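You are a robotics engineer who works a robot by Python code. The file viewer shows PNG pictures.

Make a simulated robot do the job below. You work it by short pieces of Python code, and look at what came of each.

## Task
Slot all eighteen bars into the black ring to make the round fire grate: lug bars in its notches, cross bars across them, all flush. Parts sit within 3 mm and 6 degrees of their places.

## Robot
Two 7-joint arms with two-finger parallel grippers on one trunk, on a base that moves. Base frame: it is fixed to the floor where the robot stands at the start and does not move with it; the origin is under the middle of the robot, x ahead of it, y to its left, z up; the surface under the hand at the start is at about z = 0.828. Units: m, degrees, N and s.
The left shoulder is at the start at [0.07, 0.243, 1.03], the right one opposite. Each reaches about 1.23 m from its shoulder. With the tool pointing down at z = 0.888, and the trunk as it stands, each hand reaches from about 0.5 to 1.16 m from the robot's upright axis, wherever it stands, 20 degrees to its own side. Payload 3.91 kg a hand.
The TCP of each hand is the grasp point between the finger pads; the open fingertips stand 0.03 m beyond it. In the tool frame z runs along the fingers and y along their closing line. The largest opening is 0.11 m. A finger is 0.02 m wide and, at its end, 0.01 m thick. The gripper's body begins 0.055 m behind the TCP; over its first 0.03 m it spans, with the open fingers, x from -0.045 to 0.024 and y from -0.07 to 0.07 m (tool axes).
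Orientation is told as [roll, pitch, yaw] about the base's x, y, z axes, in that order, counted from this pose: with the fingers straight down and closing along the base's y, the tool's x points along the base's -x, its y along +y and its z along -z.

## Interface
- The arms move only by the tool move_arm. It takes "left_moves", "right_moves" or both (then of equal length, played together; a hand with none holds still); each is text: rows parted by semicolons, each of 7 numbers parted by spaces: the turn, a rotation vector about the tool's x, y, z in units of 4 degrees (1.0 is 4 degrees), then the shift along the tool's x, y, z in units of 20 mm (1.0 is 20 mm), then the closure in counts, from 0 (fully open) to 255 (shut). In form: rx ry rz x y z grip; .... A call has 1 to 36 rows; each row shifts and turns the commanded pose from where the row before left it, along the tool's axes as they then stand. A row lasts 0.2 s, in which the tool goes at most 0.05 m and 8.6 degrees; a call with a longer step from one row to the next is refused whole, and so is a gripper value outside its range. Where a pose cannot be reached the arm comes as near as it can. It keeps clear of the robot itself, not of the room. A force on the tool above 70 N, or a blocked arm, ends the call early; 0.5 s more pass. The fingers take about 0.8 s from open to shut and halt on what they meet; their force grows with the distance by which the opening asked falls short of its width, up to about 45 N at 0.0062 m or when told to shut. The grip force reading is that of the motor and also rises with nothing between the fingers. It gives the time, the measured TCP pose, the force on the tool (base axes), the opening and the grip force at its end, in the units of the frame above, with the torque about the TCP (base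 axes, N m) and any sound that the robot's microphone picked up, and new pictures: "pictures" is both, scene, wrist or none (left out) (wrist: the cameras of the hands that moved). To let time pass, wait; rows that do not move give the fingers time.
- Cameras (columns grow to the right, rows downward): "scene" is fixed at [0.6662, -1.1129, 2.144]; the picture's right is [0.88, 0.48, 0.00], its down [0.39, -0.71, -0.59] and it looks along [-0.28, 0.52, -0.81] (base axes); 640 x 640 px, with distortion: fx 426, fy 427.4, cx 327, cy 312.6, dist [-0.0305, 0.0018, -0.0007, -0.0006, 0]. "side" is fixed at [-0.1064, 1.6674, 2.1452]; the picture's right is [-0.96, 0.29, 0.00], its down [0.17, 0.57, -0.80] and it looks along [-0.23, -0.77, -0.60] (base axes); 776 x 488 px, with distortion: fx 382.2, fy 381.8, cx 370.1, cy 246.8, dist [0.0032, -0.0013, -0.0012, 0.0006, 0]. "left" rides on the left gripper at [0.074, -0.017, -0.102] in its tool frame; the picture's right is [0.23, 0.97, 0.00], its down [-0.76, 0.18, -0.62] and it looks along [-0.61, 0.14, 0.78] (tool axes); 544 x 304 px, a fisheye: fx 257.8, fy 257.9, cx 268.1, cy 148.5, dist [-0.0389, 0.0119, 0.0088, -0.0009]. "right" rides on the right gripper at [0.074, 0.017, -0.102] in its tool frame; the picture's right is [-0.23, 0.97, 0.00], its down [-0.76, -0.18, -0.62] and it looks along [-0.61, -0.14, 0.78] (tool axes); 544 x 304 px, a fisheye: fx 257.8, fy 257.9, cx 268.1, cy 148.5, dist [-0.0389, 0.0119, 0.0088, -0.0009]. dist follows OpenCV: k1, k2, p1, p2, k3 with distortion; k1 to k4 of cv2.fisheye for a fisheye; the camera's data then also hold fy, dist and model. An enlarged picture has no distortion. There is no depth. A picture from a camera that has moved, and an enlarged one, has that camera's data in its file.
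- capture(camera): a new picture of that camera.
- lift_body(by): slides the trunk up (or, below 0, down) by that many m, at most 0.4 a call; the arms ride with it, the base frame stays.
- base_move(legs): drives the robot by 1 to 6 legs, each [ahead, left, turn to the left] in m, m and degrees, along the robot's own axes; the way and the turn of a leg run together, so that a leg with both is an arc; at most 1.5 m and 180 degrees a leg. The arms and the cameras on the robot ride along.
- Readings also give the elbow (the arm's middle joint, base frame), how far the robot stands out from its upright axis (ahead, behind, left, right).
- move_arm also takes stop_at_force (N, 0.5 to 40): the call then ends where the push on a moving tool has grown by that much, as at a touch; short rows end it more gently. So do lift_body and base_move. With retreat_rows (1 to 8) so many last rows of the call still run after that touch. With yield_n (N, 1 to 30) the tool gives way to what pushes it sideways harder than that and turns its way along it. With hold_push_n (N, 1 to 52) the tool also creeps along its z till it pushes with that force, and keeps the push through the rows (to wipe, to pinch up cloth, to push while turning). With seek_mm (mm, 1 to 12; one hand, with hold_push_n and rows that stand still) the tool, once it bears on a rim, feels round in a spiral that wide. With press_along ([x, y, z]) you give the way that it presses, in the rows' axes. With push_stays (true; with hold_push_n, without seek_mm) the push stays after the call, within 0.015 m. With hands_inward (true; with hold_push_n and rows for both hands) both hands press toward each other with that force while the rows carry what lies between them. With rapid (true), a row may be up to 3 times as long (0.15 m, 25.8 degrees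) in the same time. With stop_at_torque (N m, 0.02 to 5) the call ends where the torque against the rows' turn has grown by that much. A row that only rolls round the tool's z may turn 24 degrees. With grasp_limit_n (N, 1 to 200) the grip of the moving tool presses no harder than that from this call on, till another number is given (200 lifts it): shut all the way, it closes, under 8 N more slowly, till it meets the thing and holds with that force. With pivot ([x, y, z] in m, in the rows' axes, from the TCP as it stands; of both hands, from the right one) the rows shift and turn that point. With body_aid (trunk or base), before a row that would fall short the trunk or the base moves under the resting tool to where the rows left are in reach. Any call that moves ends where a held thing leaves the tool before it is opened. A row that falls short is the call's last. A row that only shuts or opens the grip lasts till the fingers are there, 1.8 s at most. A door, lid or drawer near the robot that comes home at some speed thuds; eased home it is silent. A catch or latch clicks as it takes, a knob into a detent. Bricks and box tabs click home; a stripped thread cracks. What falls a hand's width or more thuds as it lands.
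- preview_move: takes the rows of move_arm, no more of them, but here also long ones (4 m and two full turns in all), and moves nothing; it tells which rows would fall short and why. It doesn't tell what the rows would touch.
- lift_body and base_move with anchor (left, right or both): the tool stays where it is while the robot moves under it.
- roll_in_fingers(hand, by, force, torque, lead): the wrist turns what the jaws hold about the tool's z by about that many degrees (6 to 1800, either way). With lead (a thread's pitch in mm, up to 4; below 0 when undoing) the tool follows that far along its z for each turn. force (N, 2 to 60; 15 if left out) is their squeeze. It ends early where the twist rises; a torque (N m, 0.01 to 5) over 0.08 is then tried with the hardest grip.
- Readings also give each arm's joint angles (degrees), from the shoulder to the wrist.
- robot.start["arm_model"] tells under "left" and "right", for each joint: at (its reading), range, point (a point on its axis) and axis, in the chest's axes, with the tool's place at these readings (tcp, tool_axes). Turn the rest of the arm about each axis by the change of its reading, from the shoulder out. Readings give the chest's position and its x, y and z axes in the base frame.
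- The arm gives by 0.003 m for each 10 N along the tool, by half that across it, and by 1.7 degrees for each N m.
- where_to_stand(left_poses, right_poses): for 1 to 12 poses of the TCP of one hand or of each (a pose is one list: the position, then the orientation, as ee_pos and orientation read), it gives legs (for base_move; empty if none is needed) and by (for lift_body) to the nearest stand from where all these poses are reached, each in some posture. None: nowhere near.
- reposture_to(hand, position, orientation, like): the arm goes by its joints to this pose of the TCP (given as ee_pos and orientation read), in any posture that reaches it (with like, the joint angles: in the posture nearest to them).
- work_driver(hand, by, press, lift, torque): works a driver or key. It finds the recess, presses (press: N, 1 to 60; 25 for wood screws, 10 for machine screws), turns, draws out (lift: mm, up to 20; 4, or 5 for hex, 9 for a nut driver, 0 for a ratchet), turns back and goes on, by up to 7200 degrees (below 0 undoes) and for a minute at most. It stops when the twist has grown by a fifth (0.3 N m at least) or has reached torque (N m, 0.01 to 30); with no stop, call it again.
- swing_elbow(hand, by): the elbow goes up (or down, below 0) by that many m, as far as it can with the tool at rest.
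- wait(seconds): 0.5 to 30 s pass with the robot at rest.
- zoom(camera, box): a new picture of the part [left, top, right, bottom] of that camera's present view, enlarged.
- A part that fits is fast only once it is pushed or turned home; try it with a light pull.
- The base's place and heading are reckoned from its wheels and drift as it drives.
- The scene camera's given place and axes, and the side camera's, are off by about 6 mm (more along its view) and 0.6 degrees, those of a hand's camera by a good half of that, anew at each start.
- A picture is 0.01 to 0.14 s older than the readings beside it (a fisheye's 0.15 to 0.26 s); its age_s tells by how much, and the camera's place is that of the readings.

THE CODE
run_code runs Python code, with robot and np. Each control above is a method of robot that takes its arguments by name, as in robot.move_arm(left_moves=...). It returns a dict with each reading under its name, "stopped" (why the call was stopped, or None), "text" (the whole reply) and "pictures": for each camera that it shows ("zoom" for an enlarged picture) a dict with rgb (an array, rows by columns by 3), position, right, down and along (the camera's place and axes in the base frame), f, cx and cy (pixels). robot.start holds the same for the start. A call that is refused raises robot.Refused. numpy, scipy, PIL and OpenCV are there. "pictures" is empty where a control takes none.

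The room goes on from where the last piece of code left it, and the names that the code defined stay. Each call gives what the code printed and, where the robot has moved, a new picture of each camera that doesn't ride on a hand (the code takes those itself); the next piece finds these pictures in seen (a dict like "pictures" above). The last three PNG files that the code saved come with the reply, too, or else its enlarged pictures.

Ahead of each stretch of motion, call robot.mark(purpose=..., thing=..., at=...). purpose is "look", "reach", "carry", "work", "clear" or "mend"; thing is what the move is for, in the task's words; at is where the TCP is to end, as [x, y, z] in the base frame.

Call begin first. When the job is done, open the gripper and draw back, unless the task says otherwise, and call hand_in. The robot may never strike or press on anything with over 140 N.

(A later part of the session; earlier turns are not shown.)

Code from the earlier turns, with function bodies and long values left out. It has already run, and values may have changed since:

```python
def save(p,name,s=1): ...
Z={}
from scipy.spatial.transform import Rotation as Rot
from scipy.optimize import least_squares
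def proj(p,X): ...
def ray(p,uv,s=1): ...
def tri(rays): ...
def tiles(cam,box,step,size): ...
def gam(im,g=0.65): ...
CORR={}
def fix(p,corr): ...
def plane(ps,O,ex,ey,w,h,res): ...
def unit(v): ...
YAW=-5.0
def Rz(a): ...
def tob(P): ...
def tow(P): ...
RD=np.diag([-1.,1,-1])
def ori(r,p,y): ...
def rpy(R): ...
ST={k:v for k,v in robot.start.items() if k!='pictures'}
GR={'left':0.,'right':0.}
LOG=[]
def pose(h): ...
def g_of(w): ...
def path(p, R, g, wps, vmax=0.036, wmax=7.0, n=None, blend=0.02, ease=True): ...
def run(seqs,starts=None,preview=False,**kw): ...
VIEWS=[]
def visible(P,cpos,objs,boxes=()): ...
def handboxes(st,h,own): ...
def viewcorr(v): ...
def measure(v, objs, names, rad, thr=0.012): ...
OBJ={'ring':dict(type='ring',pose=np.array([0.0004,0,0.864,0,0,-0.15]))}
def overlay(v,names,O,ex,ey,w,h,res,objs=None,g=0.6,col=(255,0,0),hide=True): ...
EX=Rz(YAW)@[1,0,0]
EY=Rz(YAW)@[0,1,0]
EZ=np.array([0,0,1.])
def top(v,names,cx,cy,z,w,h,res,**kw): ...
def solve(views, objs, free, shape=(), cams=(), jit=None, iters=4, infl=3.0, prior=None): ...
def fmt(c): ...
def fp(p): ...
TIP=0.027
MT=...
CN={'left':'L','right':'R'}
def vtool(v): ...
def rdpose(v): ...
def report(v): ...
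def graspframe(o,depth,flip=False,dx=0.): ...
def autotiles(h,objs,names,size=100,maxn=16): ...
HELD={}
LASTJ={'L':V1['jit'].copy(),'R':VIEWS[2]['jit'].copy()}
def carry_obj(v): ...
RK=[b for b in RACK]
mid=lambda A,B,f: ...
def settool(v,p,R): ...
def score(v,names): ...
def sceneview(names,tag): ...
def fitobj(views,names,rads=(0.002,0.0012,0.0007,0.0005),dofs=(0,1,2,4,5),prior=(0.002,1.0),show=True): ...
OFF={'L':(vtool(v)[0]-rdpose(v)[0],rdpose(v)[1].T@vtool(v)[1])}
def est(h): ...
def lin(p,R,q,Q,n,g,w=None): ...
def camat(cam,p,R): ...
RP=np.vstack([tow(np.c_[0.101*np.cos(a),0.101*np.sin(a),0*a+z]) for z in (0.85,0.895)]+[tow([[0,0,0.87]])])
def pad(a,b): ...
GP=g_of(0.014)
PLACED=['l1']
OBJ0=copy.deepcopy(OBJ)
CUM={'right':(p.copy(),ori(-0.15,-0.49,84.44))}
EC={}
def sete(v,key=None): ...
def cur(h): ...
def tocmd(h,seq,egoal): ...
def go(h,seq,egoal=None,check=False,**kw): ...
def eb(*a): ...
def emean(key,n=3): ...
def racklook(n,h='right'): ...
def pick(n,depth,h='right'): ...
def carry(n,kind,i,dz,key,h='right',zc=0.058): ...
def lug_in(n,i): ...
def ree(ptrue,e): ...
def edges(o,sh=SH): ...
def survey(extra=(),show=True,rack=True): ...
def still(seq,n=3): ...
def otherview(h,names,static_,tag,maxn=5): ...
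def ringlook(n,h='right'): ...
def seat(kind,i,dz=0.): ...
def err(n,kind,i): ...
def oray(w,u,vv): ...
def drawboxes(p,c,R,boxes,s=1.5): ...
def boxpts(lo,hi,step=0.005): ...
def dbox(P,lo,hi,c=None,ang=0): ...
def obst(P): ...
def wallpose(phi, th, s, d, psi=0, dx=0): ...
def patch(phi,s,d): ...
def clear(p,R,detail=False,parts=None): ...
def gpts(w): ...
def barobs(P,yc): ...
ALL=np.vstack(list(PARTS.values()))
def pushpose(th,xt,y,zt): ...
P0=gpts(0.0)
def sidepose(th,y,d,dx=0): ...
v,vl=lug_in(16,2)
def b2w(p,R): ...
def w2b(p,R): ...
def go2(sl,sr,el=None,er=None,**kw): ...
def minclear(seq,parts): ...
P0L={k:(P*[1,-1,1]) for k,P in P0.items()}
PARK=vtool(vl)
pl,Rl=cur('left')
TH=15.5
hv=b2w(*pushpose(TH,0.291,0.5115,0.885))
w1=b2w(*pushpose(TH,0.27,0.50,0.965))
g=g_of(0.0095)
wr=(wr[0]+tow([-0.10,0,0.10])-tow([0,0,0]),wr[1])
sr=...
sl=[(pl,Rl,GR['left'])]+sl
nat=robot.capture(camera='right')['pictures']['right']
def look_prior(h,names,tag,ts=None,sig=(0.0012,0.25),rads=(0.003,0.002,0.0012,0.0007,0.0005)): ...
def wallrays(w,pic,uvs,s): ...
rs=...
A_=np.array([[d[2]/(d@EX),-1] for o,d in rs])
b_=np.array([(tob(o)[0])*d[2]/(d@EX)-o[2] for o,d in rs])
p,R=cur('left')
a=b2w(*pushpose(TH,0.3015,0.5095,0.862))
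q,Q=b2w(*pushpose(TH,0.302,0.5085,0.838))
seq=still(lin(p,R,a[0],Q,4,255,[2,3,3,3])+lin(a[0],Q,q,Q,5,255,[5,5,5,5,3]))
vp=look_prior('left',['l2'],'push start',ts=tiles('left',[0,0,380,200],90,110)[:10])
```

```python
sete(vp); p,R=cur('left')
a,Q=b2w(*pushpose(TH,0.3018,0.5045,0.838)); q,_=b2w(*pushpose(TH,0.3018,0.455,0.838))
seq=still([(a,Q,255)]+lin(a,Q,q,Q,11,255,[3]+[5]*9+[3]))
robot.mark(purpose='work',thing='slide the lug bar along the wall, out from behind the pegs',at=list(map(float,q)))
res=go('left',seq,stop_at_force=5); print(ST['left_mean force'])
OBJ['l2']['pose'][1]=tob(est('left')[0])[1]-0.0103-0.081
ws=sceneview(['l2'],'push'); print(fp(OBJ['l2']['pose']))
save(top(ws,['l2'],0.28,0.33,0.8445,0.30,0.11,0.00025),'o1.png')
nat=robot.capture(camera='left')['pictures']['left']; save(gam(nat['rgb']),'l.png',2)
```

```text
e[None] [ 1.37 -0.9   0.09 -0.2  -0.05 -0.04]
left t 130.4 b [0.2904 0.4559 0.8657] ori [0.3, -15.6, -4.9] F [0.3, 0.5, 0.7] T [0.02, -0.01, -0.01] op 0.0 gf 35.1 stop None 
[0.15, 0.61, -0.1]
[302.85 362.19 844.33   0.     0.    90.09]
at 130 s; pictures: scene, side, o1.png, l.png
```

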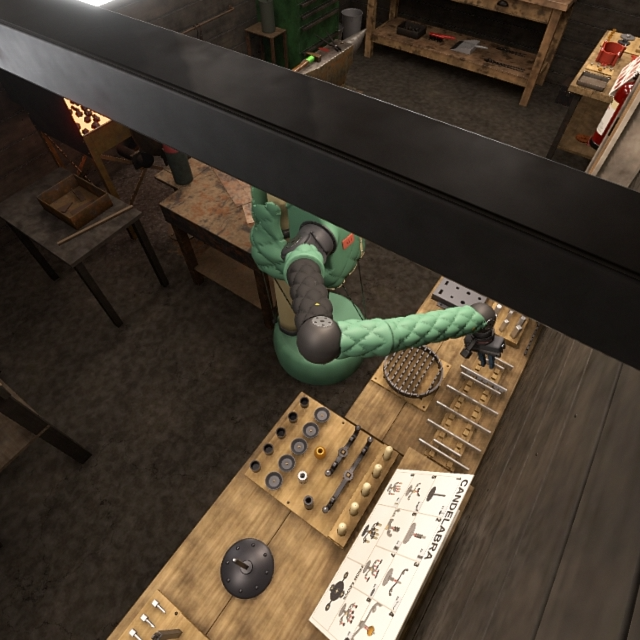

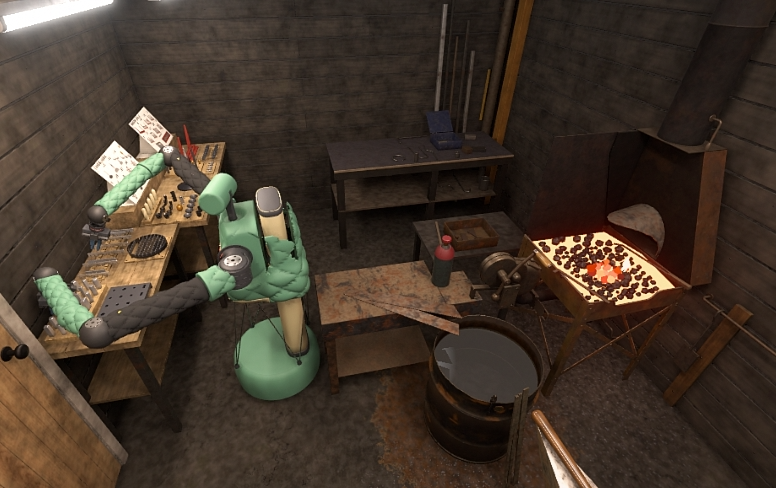

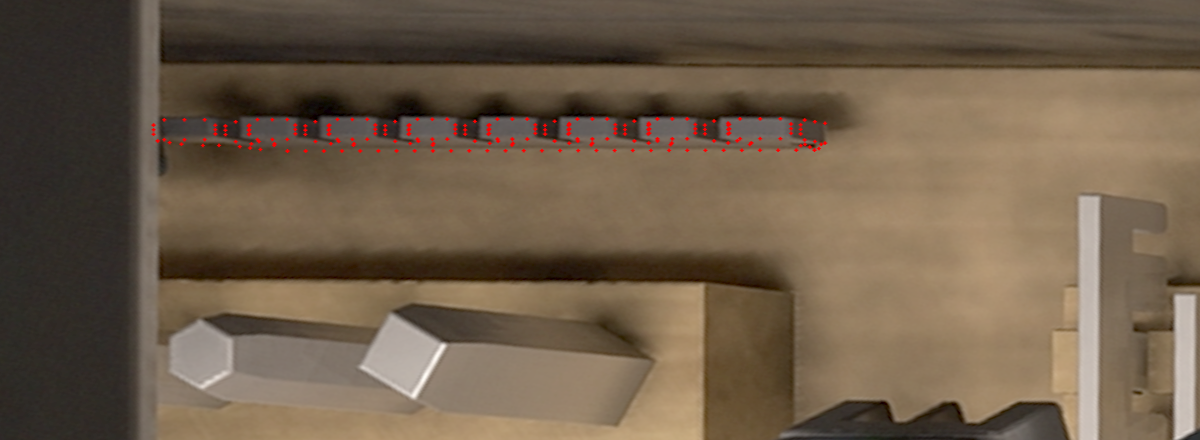

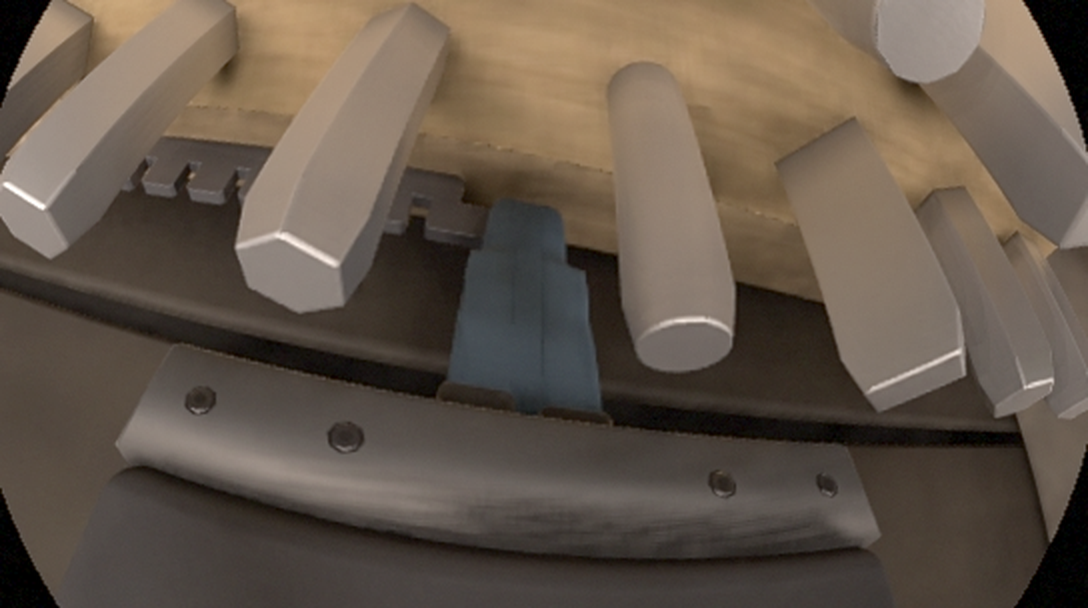

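```python
p,R=cur('left'); q,Q=b2w(*pushpose(TH,0.3014,0.353,0.8383))
seq=still(lin(p,R,q,Q,22,255,[3]+[5]*20+[3]),2)
robot.mark(purpose='work',thing='slide the lug bar along the wall, out from behind the pegs',at=list(map(float,q)))
res=go('left',seq,stop_at_force=5); print(ST['left_mean force'])
OBJ['l2']['pose'][1]=tob(est('left')[0])[1]-0.0103-0.081
ws=sceneview(['l2'],'push'); print(fp(OBJ['l2']['pose']))
fitobj([ws],['l2'],rads=(0.003,0.002,0.001,0.0006),dofs=(0,1,5))
save(top(ws,['l2'],0.28,0.29,0.8445,0.30,0.11,0.00025),'o1.png')
nat=robot.capture(camera='left')['pictures']['left']; save(gam(nat['rgb']),'l.png',2)
```

```text
left t 135.4 b [0.2895 0.3546 0.8661] ori [0.3, -15.6, -4.9] F [-0.1, 0.5, 0.5] T [0.01, -0.03, 0.01] op 0.0 gf 34.7 stop None 
[-0.15, 0.13, -0.04]
[302.85 260.83 844.33   0.     0.    90.09]
 obj [('S', 'push', 160, 0.133)]
   l2 [303.25 261.23 844.33   0.     0.    90.  ] sd [0.09, 0.21, 0.1]
at 135 s; pictures: scene, side, o1.png, l.png
```

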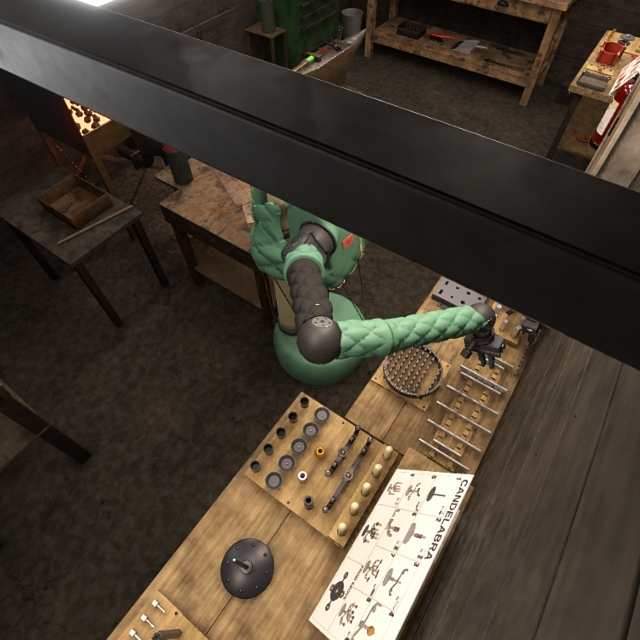

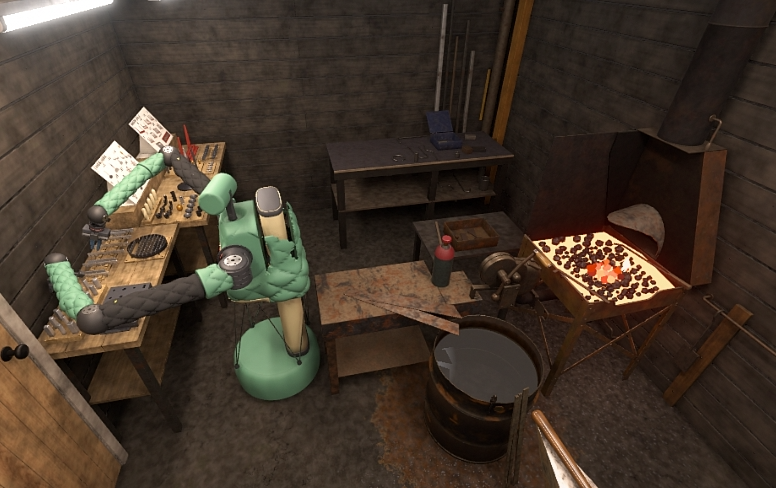

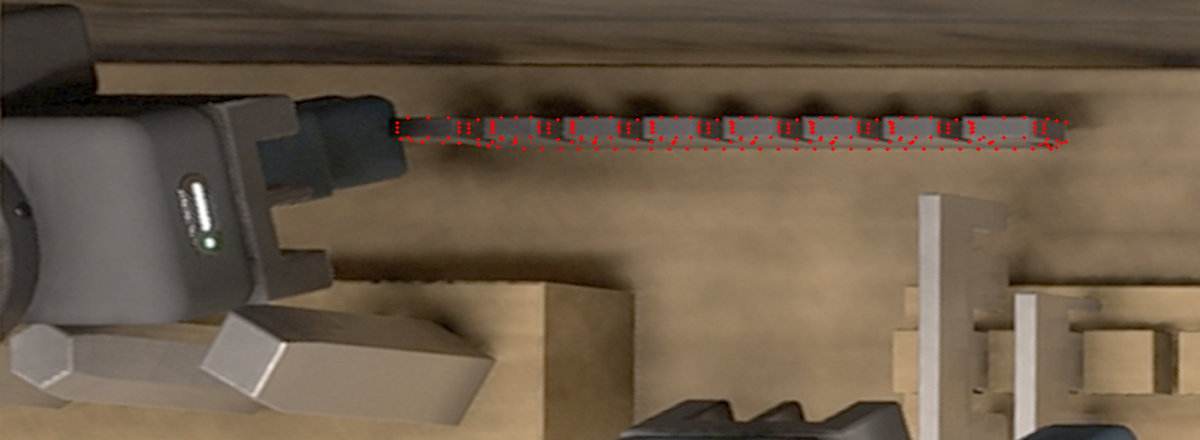

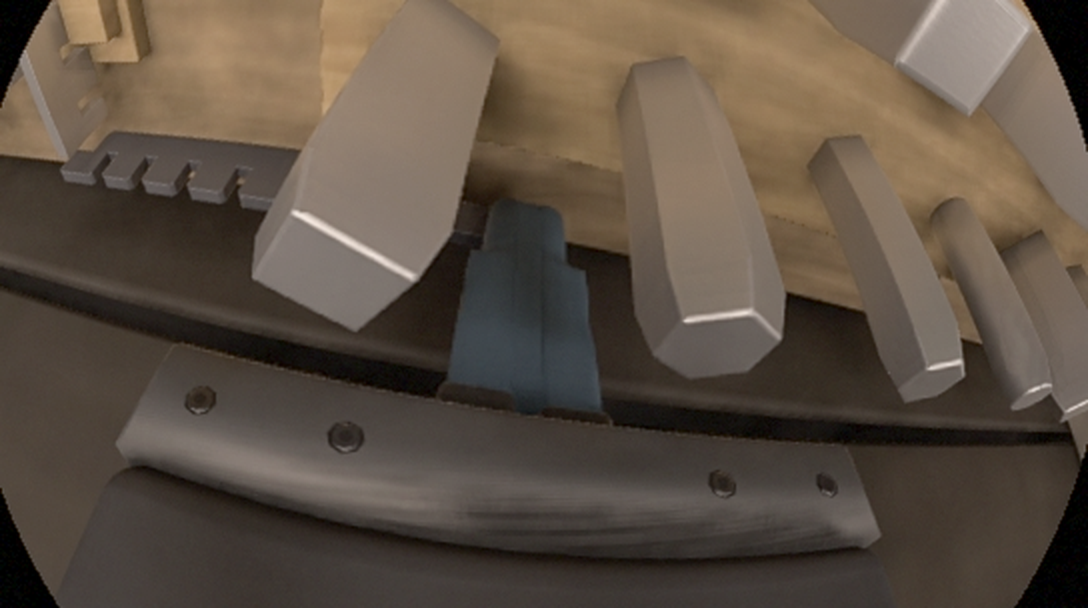

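```python
def sidepose(th,y,d,dx=0,x0=0.30325):
    Rr=Rot.from_euler('y',-th,degrees=True).as_matrix(); R=Rr@Rz(90)@RD; piv=np.array([x0+dx,y,0.8443-0.005]); tip=piv+Rr@[0,0,1]*(0.005-d); return tip-R[:,2]*TIP,R
def barobs(P,yc=0.261): return dbox(P,[0.30075,yc-0.081,0.8205],[0.30575,yc+0.081,0.8443])
for w in (0.016,0.018):
  PP=gpts(w); F=PP['fingers']
  for dx in (-0.002,-0.001,0,0.001):
    p,R=sidepose(24,0.2612,0.012,dx); d=barobs(F@R.T+p)*1000; print(w,dx,clear(p,R,True,PP)[:3],'gaps',d[F[:,1]>0].min().round(1),d[F[:,1]<0].min().round(1))
pl,Rl=cur('left'); g=g_of(0.0115)
sl=path(pl,Rl,255,[(pl+EY*0.005+[0,0,0.003],Rl,255),(pl+EY*0.008+[0,0,0.025]-EX*0.001,Rl,255),(pl+EY*0.008+[0,0,0.115]-EX*0.018,Rl,255),(tow([0.16,0.335,1.0]),mid(Rl,PARK[1],0.4),g),(PARK[0],PARK[1],g)],vmax=0.028,blend=0.006)
sl=[(pl+EY*0.004+[0,0,0.001],Rl,255),(pl+EY*0.006+[0,0,0.008],Rl,255)]+sl[2:] if False else sl
print(len(sl),minclear(sl,P0L)); print(np.round([tob(s[0]) for s in sl[:5]],4))
pr,Rr_=cur('right'); q,Q=b2w(*sidepose(24,0.2612,0.012,-0.007)); q=q+[0,0,0.034]; GW=g_of(0.017)
sr=path(pr,Rr_,GR['right'],[(q+[0,0,0.035]-EX*0.01-EY*0.01,Q,GW),(q,Q,GW)],vmax=0.026,blend=0.012); k=len(sl)+2-len(sr); sr=[(pr,Rr_,GR['right'])]*k+sr
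print(k,len(sr),minclear(sr,gpts(0.017)))
sl,sr=pad(sl,sr); Al=np.vstack(list(P0L.values()))[::15]; Ar=ALL[::15]
from scipy.spatial import cKDTree
print('hand to hand',min(cKDTree(Al@a[1].T+a[0]).query(Ar@b[1].T+b[0])[0].min() for a,b in zip(sl,sr)))
```

```text
0.016 -0.002 [(5.7, 'fingers', 'wall'), (5.9, 'fingers', 'table'), (7.6, 'body', 'wall')] gaps 4.0 2.2
0.016 -0.001 [(4.7, 'fingers', 'wall'), (5.9, 'fingers', 'table'), (6.6, 'body', 'wall')] gaps 3.0 3.0
0.016 0 [(3.7, 'fingers', 'wall'), (5.6, 'body', 'wall'), (5.9, 'fingers', 'table')] gaps 2.0 3.7
0.016 0.001 [(2.7, 'fingers', 'wall'), (4.6, 'body', 'wall'), (5.9, 'fingers', 'table')] gaps 1.0 4.6
0.018 -0.002 [(4.8, 'fingers', 'wall'), (5.5, 'fingers', 'table'), (7.6, 'body', 'wall')] gaps 4.9 3.1
0.018 -0.001 [(3.8, 'fingers', 'wall'), (5.5, 'fingers', 'table'), (6.6, 'body', 'wall')] gaps 3.9 3.9
0.018 0 [(2.8, 'fingers', 'wall'), (5.5, 'fingers', 'table'), (5.6, 'body', 'wall')] gaps 2.9 4.7
0.018 0.001 [(1.8, 'fingers', 'wall'), (4.6, 'body', 'wall'), (5.5, 'fingers', 'table')] gaps 1.9 5.6
18 [(5.7, 'motor', 'wall', 0), (6.8, 'motor', 'wall', 1), (11.7, 'motor', 'wall', 2)]
[[0.294  0.3579 0.8701]
 [0.293  0.3608 0.8891]
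 [0.2881 0.361  0.9164]
 [0.2829 0.361  0.9437]
 [0.2777 0.361  0.9711]]
9 20 [(10.3, 'fingers', 'wall', 19), (12.2, 'fingers', 'wall', 18), (16.6, 'fingers', 'wall', 17)]
hand to hand 0.08150189149117798
at 135 s; pictures: none, as the robot has not moved
```

```python
robot.mark(purpose='reach',thing='lug bar at the wall (left hand draws back)',at=list(map(float,q)))
res=go2(still(sl,1),still(sr),el=np.zeros(6),er=emean('rack'))
inrack=[b for b in RK if b not in PLACED]
v=look_prior('right',['l2']+inrack,'hover l2',sig=(0.002,0.25)); sete(v); OFF['R']=(vtool(v)[0]-rdpose(v)[0],rdpose(v)[1].T@vtool(v)[1]); print('target',tob(q))
print(clear(*w2b(*vtool(v)),True,gpts(0.017)))
save(gam(v['nat']['rgb']),'r.png',2); save(top(v,['l2',17,18],0.28,0.24,0.8445,0.2,0.11,0.00016),'o1.png')
```

```text
Traceback (most recent call last):
  File "code53", line 3, in <module>
    res=go2(still(sl,1),still(sr),el=np.zeros(6),er=emean('rack'))
  File "code47", line 6, in go2
    t=run({'left':cl,'right':cr},starts=st,preview=True); assert 'every row is in reach' in t,t
                                                                 ^^^^^^^^^^^^^^^^^^^^^^^^^^^^
AssertionError: right hand would fall short: row 19, 20 (row 19: joint 1, 2 at its end (1 is at the shoulder); short by 0.008 m and 0.0 degrees; another posture of the arm reaches the last pose; with body_aid the robot looks for a place from which the rows are in reach)
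at 135 s; pictures: scene, side
```

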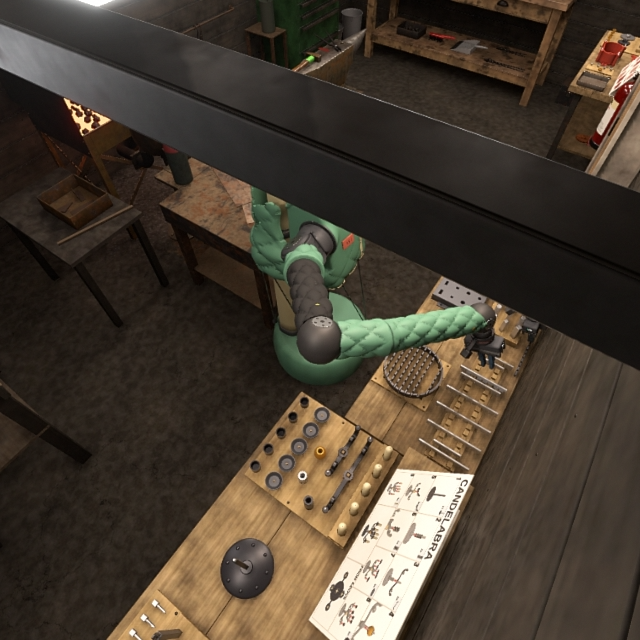

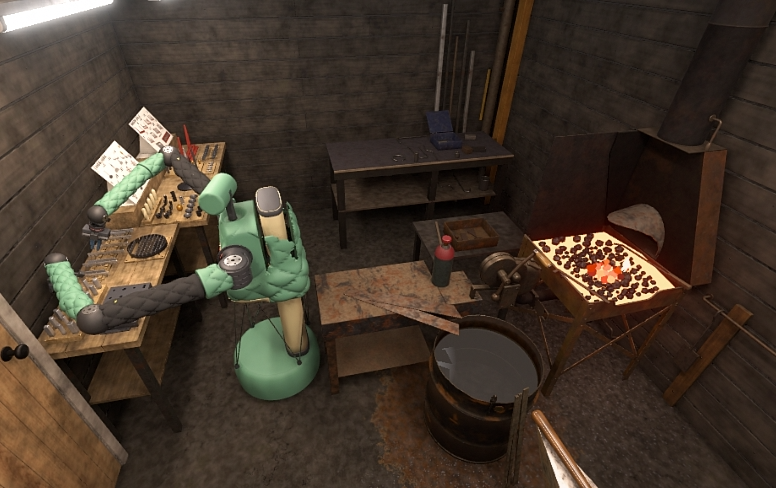

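```python
print(ST['right_joint angles'],ST['right_elbow'],ST['left_joint angles'],ST['left_elbow'],ST['chest position'])
for s in LOG[::4]: print(s['t'],tob(s['right_ee_pos']).round(3),s['right_joint angles'],s['right_elbow'])
AM=robot.start['arm_model']
def fk(h,q):
    m=AM[h]; R=np.eye(3); t=np.zeros(3); pts=[]
    for a,a0,pt,ax in zip(q,m['at'],m['point'],m['axis']):
        pt=np.array(pt); pts.append(R@pt+t); Rj=Rot.from_rotvec(unit(ax)*np.radians(a-a0)).as_matrix(); t=t+R@(pt-Rj@pt); R=R@Rj
    C=np.array(ST['chest axes']).T; c=np.array(ST['chest position'])
    return c+C@(R@m['tcp']+t),C@R@np.array(m['tool_axes']).T,np.array(pts)@C.T+c
print(fk('right',ST['right_joint angles'])[0],ST['right_ee_pos'])
def ik(h,p,R,ez,q0):
    def f(q): a,A,P=fk(h,q); return np.r_[(a-p)*1000,Rot.from_matrix(A@R.T).as_rotvec()*300,(P[3,2]-ez)*200]
    s=least_squares(f,q0); return s.x.round(1),fk(h,s.x)[2][3].round(3),round(s.cost,2)
qg,Qg=b2w(*sidepose(24,0.2612,0.012,-0.0012))
for ez in (1.25,1.2,1.15,1.1):
    print(ez,'here',ik('right',*pose('right'),ez,ST['right_joint angles']),'\n   grip',ik('right',qg,Qg,ez,ST['right_joint angles']))
```

```text
[-48.8, 130.3, 50.0, 113.0, 88.5, -62.4, -25.0] [0.3651, -0.6374, 1.258] [91.9, 20.2, -89.9, 83.9, -102.4, 82.7, -120.3] [0.5891, 0.393, 1.0493] [0.0124, -0.0022, 1.032]
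3.0 [ 0.011 -0.31   1.083] [10.9, 104.4, 4.3, 103.9, 107.5, -100.9, 14.8] [0.0799, -0.766, 1.1738]
10.0 [ 0.011 -0.31   1.082] [10.5, 104.8, 4.7, 103.9, 107.8, -100.9, 14.9] [0.0793, -0.765, 1.1746]
21.2 [ 0.21  -0.156  0.87 ] [-42.5, 127.4, 24.1, 94.0, 116.6, -65.5, 25.2] [0.3273, -0.6626, 1.2576]
29.4 [-0.021  0.     0.88 ] [-31.7, 117.6, 27.8, 130.6, 102.9, -70.5, -32.7] [0.24, -0.7131, 1.2365]
42.3 [-0.081 -0.001  0.894] [-24.1, 113.1, 24.2, 137.3, 103.2, -73.8, -30.3] [0.1912, -0.7349, 1.2226]
55.5 [ 0.078 -0.002  0.912] [-38.3, 123.3, 34.4, 117.2, 109.3, -70.8, -40.6] [0.2878, -0.6803, 1.2594]
66.3 [0.211 0.034 0.87 ] [-49.2, 137.7, 34.5, 99.6, 116.5, -63.1, 42.0] [0.4026, -0.5929, 1.2767]
79.2 [0.214 0.059 0.899] [-47.8, 139.3, 35.9, 99.1, 119.5, -64.4, 41.9] [0.4036, -0.5763, 1.293]
88.8 [-0.     0.002  0.878] [-38.9, 115.3, 35.9, 128.0, 101.4, -73.6, -32.9] [0.2492, -0.7199, 1.2081]
101.3 [-0.04   0.001  0.891] [-39.3, 109.9, 40.6, 133.1, 100.0, -78.9, -29.9] [0.2243, -0.7423, 1.1712]
110.5 [0.211 0.156 0.869] [-54.5, 144.7, 42.9, 99.4, 116.0, -63.5, 51.3] [0.4576, -0.5358, 1.2743]
124.4 [0.19  0.101 0.96 ] [-48.9, 130.1, 50.0, 113.0, 88.5, -62.3, -25.1] [0.3633, -0.6395, 1.259]
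[ 0.7795 -0.2824  0.9704] [0.7848, -0.2873, 0.9603]
1.25 here (array([-50.4, 129.8,  50.8, 112.2,  88.4, -62.4, -26. ]), array([ 0.374, -0.636,  1.25 ]), np.float64(0.0)) 
   grip (array([-61.1, 153.1,  47.5,  94.8,  90.7, -51.2, -19.2]), array([ 0.52, -0.46,  1.25]), np.float64(0.0))
1.2 here (array([-58.5, 126.5,  61.7, 112.2,  84.7, -68.9, -26.4]), array([ 0.38 , -0.655,  1.2  ]), np.float64(0.0)) 
   grip (array([-67.2, 148.9,  57.2,  94.8,  84.7, -58.5, -19.6]), array([ 0.524, -0.492,  1.2  ]), np.float64(0.0))
1.15 here (array([-67.8, 124.3,  73.6, 112.2,  81.2, -75.1, -27.2]), array([ 0.388, -0.667,  1.15 ]), np.float64(0.0)) 
   grip (array([-73.7, 146. ,  66.9,  94.8,  79.5, -65.2, -20.6]), array([ 0.527, -0.514,  1.15 ]), np.float64(0.0))
1.1 here (array([-77.9, 123.3,  86.3, 112.2,  77.8, -81.1, -28.4]), array([ 0.395, -0.672,  1.1  ]), np.float64(0.0)) 
   grip (array([-80.5, 144.2,  76.7,  94.8,  74.7, -71.4, -22.1]), array([ 0.529, -0.527,  1.1  ]), np.float64(0.0))
at 135 s; pictures: none, as the robot has not moved
```

```python
best=[]
for cx,cy,cz in ((0.10,-0.28,1.10),(0.06,-0.28,1.10),(0.13,-0.27,1.12)):
 for yaw in range(20,100,10):
  for tx in (0,10,20):
        R=Rot.from_euler('x',tx,degrees=True).as_matrix()@ori(0,0,yaw); C=tow([cx,cy,cz]); p=C-R@MT['R'][0]; c=camat('R',p,R); uv=proj(c,RP)
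        st={'right_ee_pos':p,'right_orientation':rpy(R),'right_opening':0.014}
        vis=visible(RP,C,[],handboxes(st,'right',True)).mean(); m=min(uv[:,1].min(),262-np.hypot(uv[:,0]-268,uv[:,1]-148).max())
        if m>0 and vis>0.9: best.append((tx,yaw,round(vis,2),round(m),tob(p).round(3),(cx,cy,cz)))
for b in best[:14]: print(b)
pl,Rl=cur('left'); GW=g_of(0.0165); PL=lambda w:{k:(P*[1,-1,1]) for k,P in gpts(w).items()}
def leanpose(th,psi,tip):
    R=Rot.from_euler('y',-th,degrees=True).as_matrix()@Rz(psi)@RD; return b2w(np.array(tip)-R[:,2]*TIP,R)
q,Q=b2w(*sidepose(24,0.2612,0.012,-0.006)); q=q+[0,0,0.032]
w1=leanpose(19,0,[0.296,0.357,0.875]); w2=leanpose(24,30,[0.288,0.33,0.895]); w3=leanpose(24,82,[0.291,0.268,0.888])
sl=[(pl+EY*0.004+[0,0,0.001],Rl,255),(pl+EY*0.005+[0,0,0.011],Rl,255)]
sl+=path(sl[-1][0],Rl,255,[(w1[0],w1[1],255),(w2[0],w2[1],g_of(0.005)),(w3[0],w3[1],GW),(q,Q,GW)],vmax=0.022,wmax=7.5,blend=0.006)
print(len(sl),minclear(sl,PL(0.0165))); print([clear(*w2b(a,b),True,PL(0.11*(1-g/255)))[0] for a,b,g in sl])
qg,Qg=b2w(*sidepose(24,0.2612,0.012,-0.0012))
for ez in (1.1,1.05): print(ik('left',qg,Qg,ez,ST['left_joint angles']), ik('left',*graspframe({'pose':np.array([0.062,0,0.863,0,0,89.7])},0.012),ez+0.05,[99.7,-7.6,-93.4,96.1,-81.4,84.4,8.0]))
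```

```text
(20, 70, np.float64(1.0), 5, array([ 0.133, -0.182,  1.026]), (0.1, -0.28, 1.1))
(10, 60, np.float64(1.0), 0, array([ 0.175, -0.194,  1.029]), (0.13, -0.27, 1.12))
(20, 80, np.float64(1.0), 6, array([ 0.151, -0.168,  1.048]), (0.13, -0.27, 1.12))
18 [(5.6, 'motor', 'wall', 0), (5.6, 'motor', 'wall', 1), (5.9, 'fingers', 'peg', 9)]
[(5.6, 'motor', 'wall'), (5.6, 'motor', 'wall'), (8.4, 'motor', 'wall'), (14.9, 'motor', 'wall'), (18.8, 'motor', 'wall'), (16.7, 'fingers', 'pegs'), (17.5, 'fingers', 'pegs'), (18.5, 'fingers', 'peg'), (13.2, 'fingers', 'peg'), (8.6, 'fingers', 'peg'), (12.0, 'fingers', 'peg'), (16.4, 'fingers', 'peg'), (16.7, 'body', 'wall'), (16.4, 'body', 'wall'), (17.0, 'body', 'wall'), (16.0, 'fingers', 'wall'), (11.4, 'fingers', 'wall'), (9.5, 'fingers', 'wall')]
(array([  98.2,   11.3, -101.8,   80.9, -103. ,   71.4,  -21.5]), array([0.607, 0.315, 1.1  ]), np.float64(0.0)) (array([ 103.9,  -10.2, -101.4,   79.5,  -73.9,   79.4,   -8.4]), array([0.587, 0.113, 1.15 ]), np.float64(0.0))
(array([  92.3,   12.1,  -93.3,   80.9, -109.5,   77.5,  -23.3]), array([0.61 , 0.322, 1.05 ]), np.float64(0.0)) (array([ 97.8,  -9.4, -94.7,  79.5, -81.4,  85.7,  -7. ]), array([0.597, 0.12 , 1.1  ]), np.float64(0.0))
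at 135 s; pictures: none, as the robot has not moved
```

```python
print('sign corners',tob(tri([ray(fix(Z['s_box'],'S'),(135,229),1.5),ray(fix(Z['r_box'],viewcorr(VIEWS[2])),(190,354),1.5)])[0]),tob(tri([ray(fix(Z['s_box'],'S'),(740,280),1.5),ray(fix(Z['d_gripR'],'D'),(137,256),1.5)])[0]))
w2=leanpose(24,30,[0.291,0.33,0.903]); w3=leanpose(24,82,[0.293,0.268,0.893])
sl=[(pl+EY*0.004+[0,0,0.001],Rl,255),(pl+EY*0.005+[0,0,0.011],Rl,255)]
sl+=path(sl[-1][0],Rl,255,[(w1[0],w1[1],255),(w2[0],w2[1],g_of(0.005)),(w3[0],w3[1],GW),(q,Q,GW)],vmax=0.022,wmax=7.5,blend=0.006)
print(minclear(sl,PL(0.0165)))
pr,Rr_=cur('right'); RW=Rot.from_euler('x',10,degrees=True).as_matrix()@ori(0,0,60); PW=tow([0.12,-0.26,1.12])-RW@MT['R'][0]
sr=[(pr,Rr_,GR['right'])]*2+path(pr,Rr_,GR['right'],[(PW,RW,GP)],n=len(sl)-2)
print('hand to hand',min(cKDTree(Al@a[1].T+a[0]).query(Ar@b[1].T+b[0])[0].min() for a,b in zip(sl,sr)),tob(PW))
robot.mark(purpose='reach',thing='lug bar at the wall: over its middle',at=list(map(float,q)))
res=go2(still(sl),still(sr),er=emean('rack'))
inrack=[b for b in RK if b not in PLACED]
v=look_prior('left',['l2']+inrack,'hover l2',sig=(0.002,0.25)); sete(v); OFF['L']=(vtool(v)[0]-rdpose(v)[0],rdpose(v)[1].T@vtool(v)[1]); print('target',tob(q),rpy(Q))
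print(clear(*w2b(*vtool(v)),True,PL(0.0165)))
save(gam(v['nat']['rgb']),'l.png',2); save(top(v,['l2',17,18],0.28,0.24,0.8445,0.2,0.11,0.00016),'o1.png')
nat=robot.capture(camera='right')['pictures']['right']; save(gam(nat['rgb']),'r.png',2)
```

```text
sign corners [ 0.1181 -0.3508  0.9353] [ 0.2687 -0.3511  1.1957]
[(5.6, 'motor', 'wall', 0), (5.6, 'motor', 'wall', 1), (8.4, 'motor', 'wall', 2)]
hand to hand 0.17299485986160087 [ 0.1651 -0.1836  1.0293]
left t 139.8 b [0.2846 0.262  0.8896] ori [-24.3, -0.2, 84.9] F [0.1, 0.0, -0.5] T [-0.05, -0.01, 0.0] op 0.0162 gf 0.0 stop None 
right t 139.8 b [ 0.1621 -0.1817  1.0312] ori [4.8, -8.5, 59.8] F [-0.5, 0.6, -0.4] T [0.01, 0.01, 0.0] op 0.0135 gf 0.0 stop None 
 view [('L', 'hover l2', 360, 0.162)] moved [-1.6   2.27  0.39  0.48  0.37  0.1 ] sd [0.42 0.36 0.2  0.12 0.12 0.11]
  tool(model) [290.09 260.86 886.44] [-24.19   0.5   84.76]  model-reading [ 5.32 -1.62 -3.16] [-0.68  0.17 -0.14]
  e[None] [ 2.35 -1.24 -3.04 -0.7  -0.24 -0.28]
target [0.2891 0.2612 0.8896] [-24.   0.  85.]
[(8.4, 'fingers', 'wall'), (10.7, 'body', 'wall'), (30.2, 'motor', 'peg'), (32.3, 'body', 'pegs'), (32.5, 'body', 'peg'), (34.6, 'fingers', 'table'), (37.5, 'fingers', 'block')]
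at 140 s; pictures: scene, side, l.png, o1.png, r.png
```

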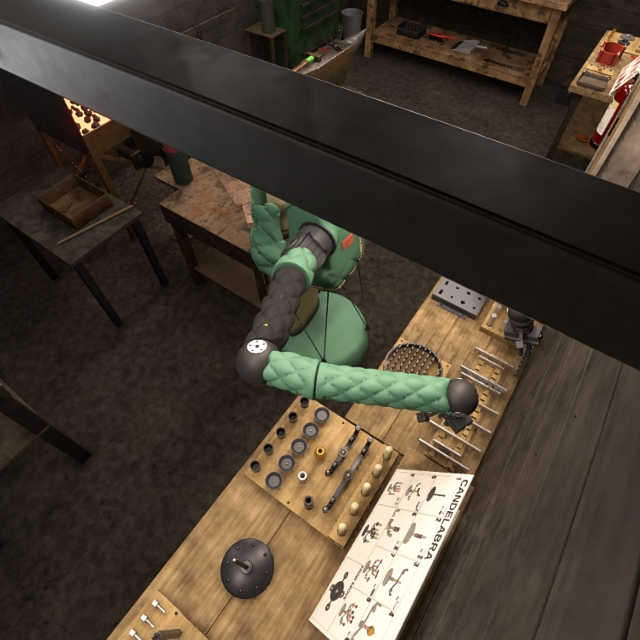

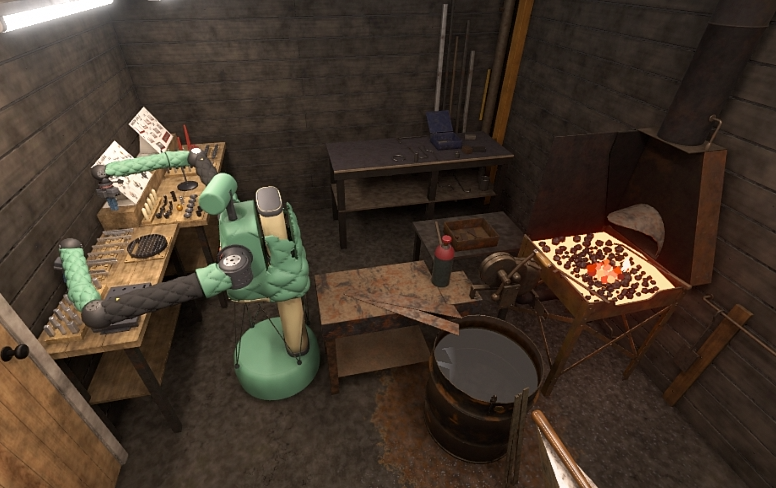

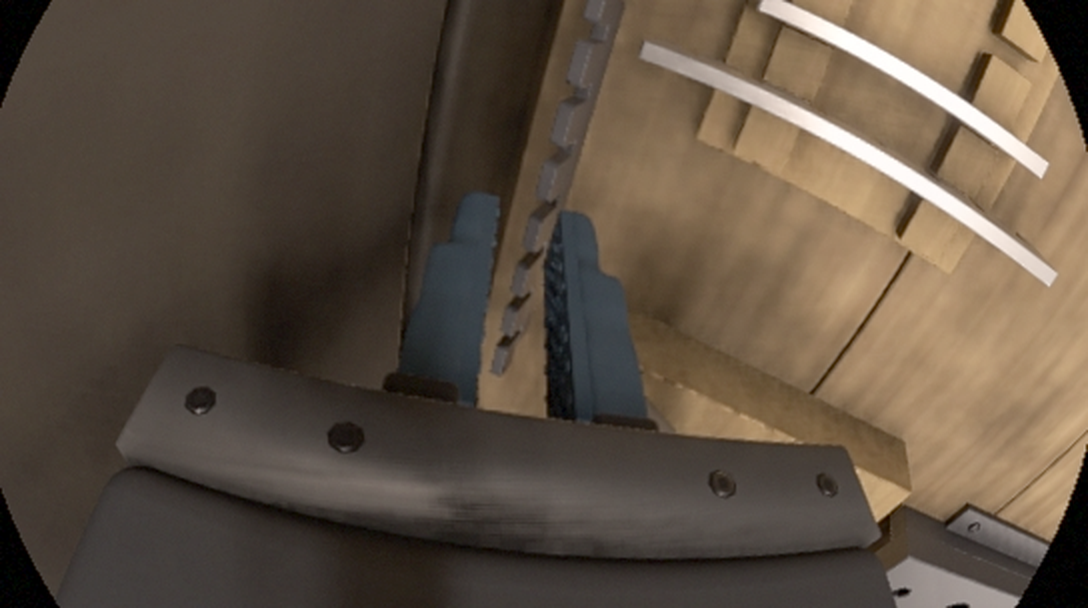

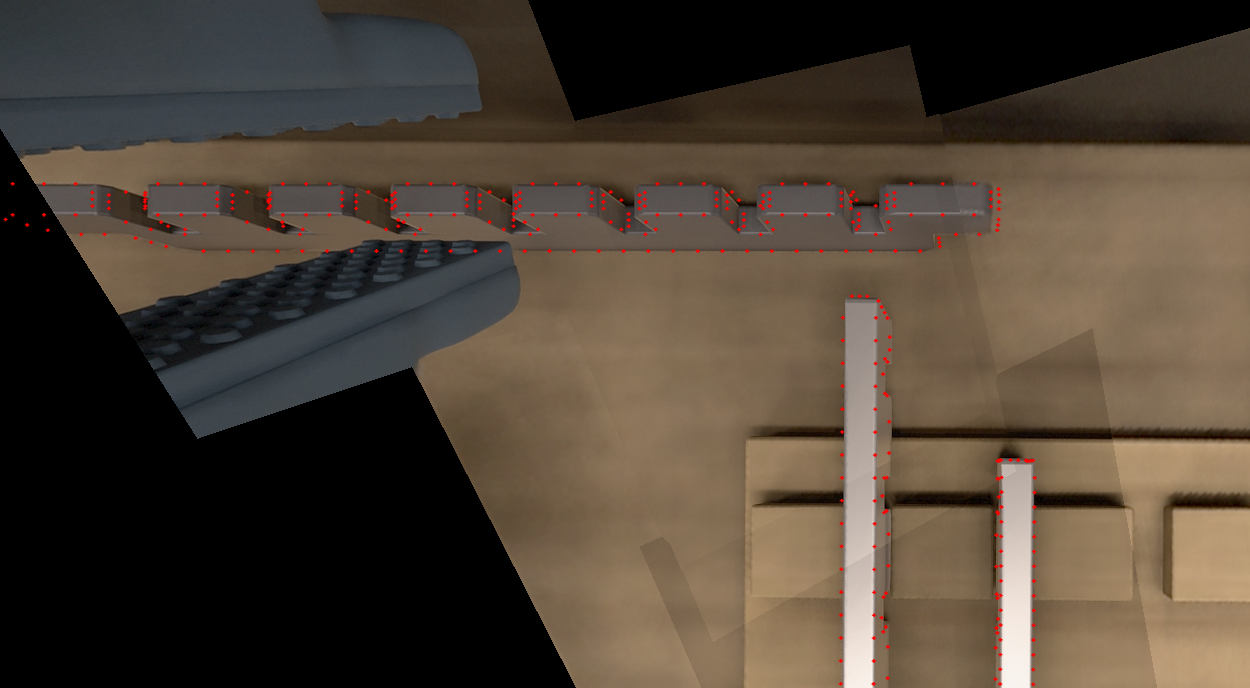

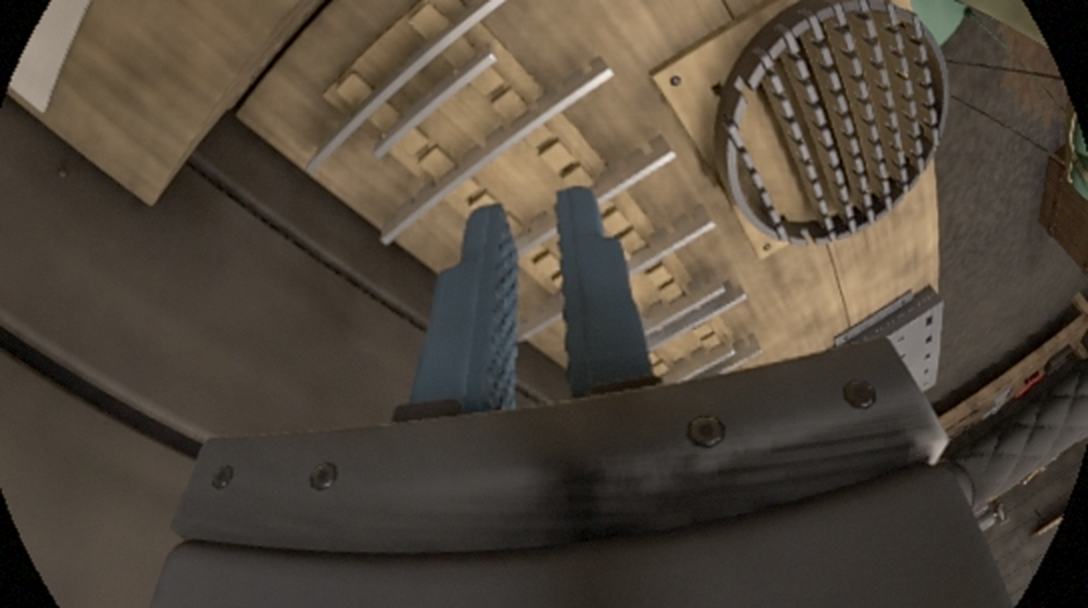

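```python
for b in inrack: OBJ[b]['pose']=OBJ0[b]['pose'].copy()
ws=sceneview(['l2',17,18],'l2'); j0=v['jit'].copy(); p0=OBJ['l2']['pose'].copy(); res_=[]
for dy in (0,0.0012,-0.0012):
    v['jit']=j0.copy(); OBJ['l2']['pose']=p0+[0,dy,0,0,0,0]
    for b in inrack: OBJ[b]['pose']=OBJ0[b]['pose'].copy()
    for rad in (0.0015,0.001,0.0006,0.0005):
        for w in (v,ws): w['M']=measure(w,OBJ,['l2',17,18,14,13],rad)
        stats,sd=solve([v,ws],OBJ,{'l2':[0,1,5]},jit=(0.004,0.5),iters=2,prior=(0.001,0.3))
    s=score(v,['l2',17,18]); print(stats,round(s),fp(OBJ['l2']['pose'])); report(v); res_.append((s,v['jit'].copy(),OBJ['l2']['pose'].copy()))
s,v['jit'],OBJ['l2']['pose']=max(res_,key=lambda a:a[0]); sete(v)
save(top(v,['l2',17,18],0.28,0.24,0.8445,0.2,0.11,0.00016),'o1.png')
```

```text
[('L', 'hover l2', 390, 0.119), ('S', 'l2', 439, 0.126)] 205 [303.29 263.04 844.33   0.     0.    90.05]
  tool(model) [289.59 261.07 888.27] [-24.24   0.31  84.9 ]  model-reading [ 4.84 -1.37 -1.33] [-0.51  0.11  0.  ]
[('L', 'hover l2', 391, 0.116), ('S', 'l2', 440, 0.124)] 205 [303.27 263.1  844.33   0.     0.    90.07]
  tool(model) [289.53 261.11 888.3 ] [-24.26   0.33  84.92]  model-reading [ 4.79 -1.32 -1.3 ] [-0.52  0.09  0.02]
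[('L', 'hover l2', 348, 0.162), ('S', 'l2', 408, 0.121)] 154 [303.22 261.34 844.33   0.     0.    90.06]
  tool(model) [289.75 261.   888.25] [-24.1    0.28  84.88]  model-reading [ 5.   -1.45 -1.35] [-0.46  0.25 -0.02]
  e[None] [ 1.79 -0.99 -1.18 -0.53 -0.31 -0.12]
at 140 s; pictures: o1.png
```

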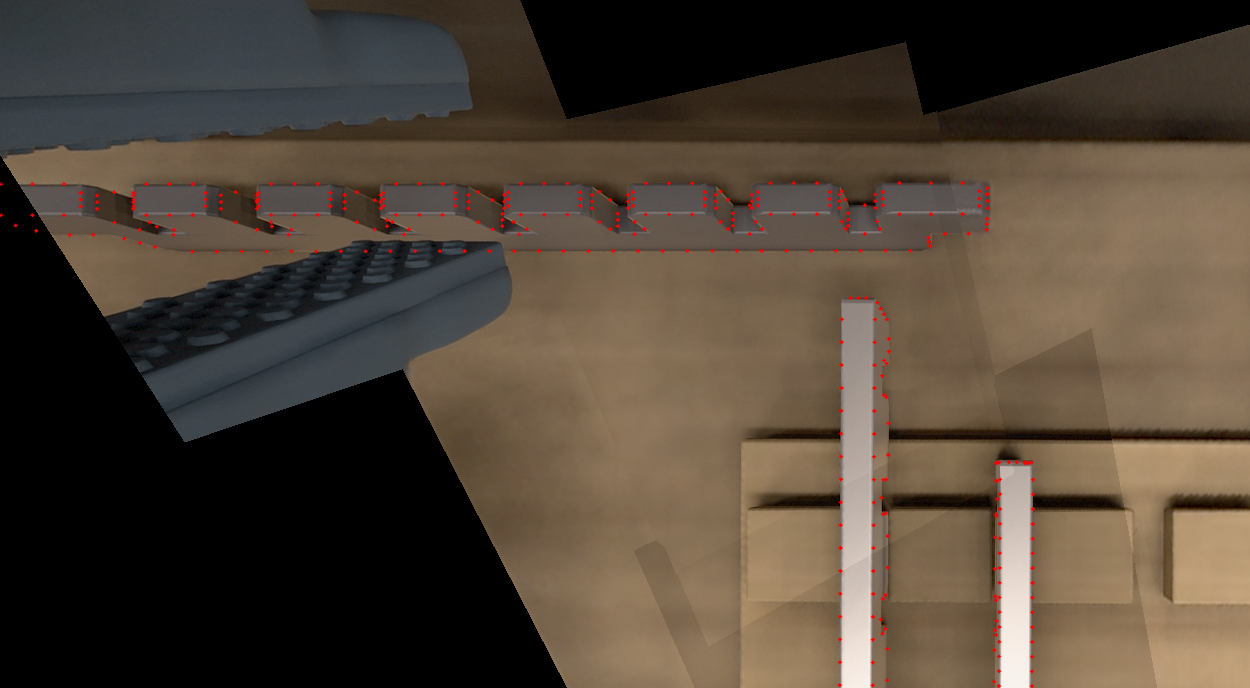

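```python
OFF['L']=(vtool(v)[0]-rdpose(v)[0],rdpose(v)[1].T@vtool(v)[1])
p,R=cur('left'); q,Q=b2w(*sidepose(24,0.263,0.0125,-0.0012)); g=GR['left']; a=q+[0,0,0.019]
seq=still(lin(p,R,a,Q,3,g,[2,3,3])+lin(a,Q,q,Q,4,g,[5,5,5,3]),2); print(minclear(seq,PL(0.0162)))
robot.mark(purpose='reach',thing='lug bar at the wall',at=list(map(float,q)))
res=go('left',seq,stop_at_force=4); print(ST['left_mean force'])
v=look_prior('left',['l2',17,18],'astride l2',sig=(0.002,0.25)); print('target',tob(q),rpy(Q))
pb,Rb=w2b(*vtool(v)); PP=PL(0.0162); F=PP['fingers']; d=barobs(F@Rb.T+pb)*1000; print(clear(pb,Rb,True,PP)[:4],'gaps',d[F[:,1]>0].min().round(1),d[F[:,1]<0].min().round(1))
save(gam(v['nat']['rgb']),'l.png',2); save(top(v,['l2',17,18],0.28,0.24,0.8445,0.2,0.11,0.00016),'o1.png')
```

```text
[(4.6, 'fingers', 'wall', 2), (4.6, 'fingers', 'wall', 3), (4.6, 'fingers', 'wall', 4)]
left t 141.7 b [0.2897 0.2647 0.8594] ori [-23.9, -0.6, 85.0] F [-0.3, 0.3, -0.4] T [-0.01, -0.02, 0.01] op 0.0162 gf 0.0 stop None 
[-0.1, -0.3, -0.55]
 view [('L', 'astride l2', 308, 0.121)] moved [ 0.2  -1.07  0.29  0.03 -0.05  0.1 ] sd [0.35 0.39 0.26 0.16 0.13 0.11]
  tool(model) [295.07 263.07 857.27] [-23.85  -0.09  84.91]  model-reading [ 5.17 -2.05 -2.13] [-0.51  0.1  -0.09]
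target [0.2941 0.263  0.8571] [-24.   0.  85.]
[(3.7, 'fingers', 'wall'), (5.4, 'body', 'wall'), (5.5, 'fingers', 'table'), (9.9, 'motor', 'peg')] gaps 2.2 3.6
at 142 s; pictures: scene, side, l.png, o1.png
```

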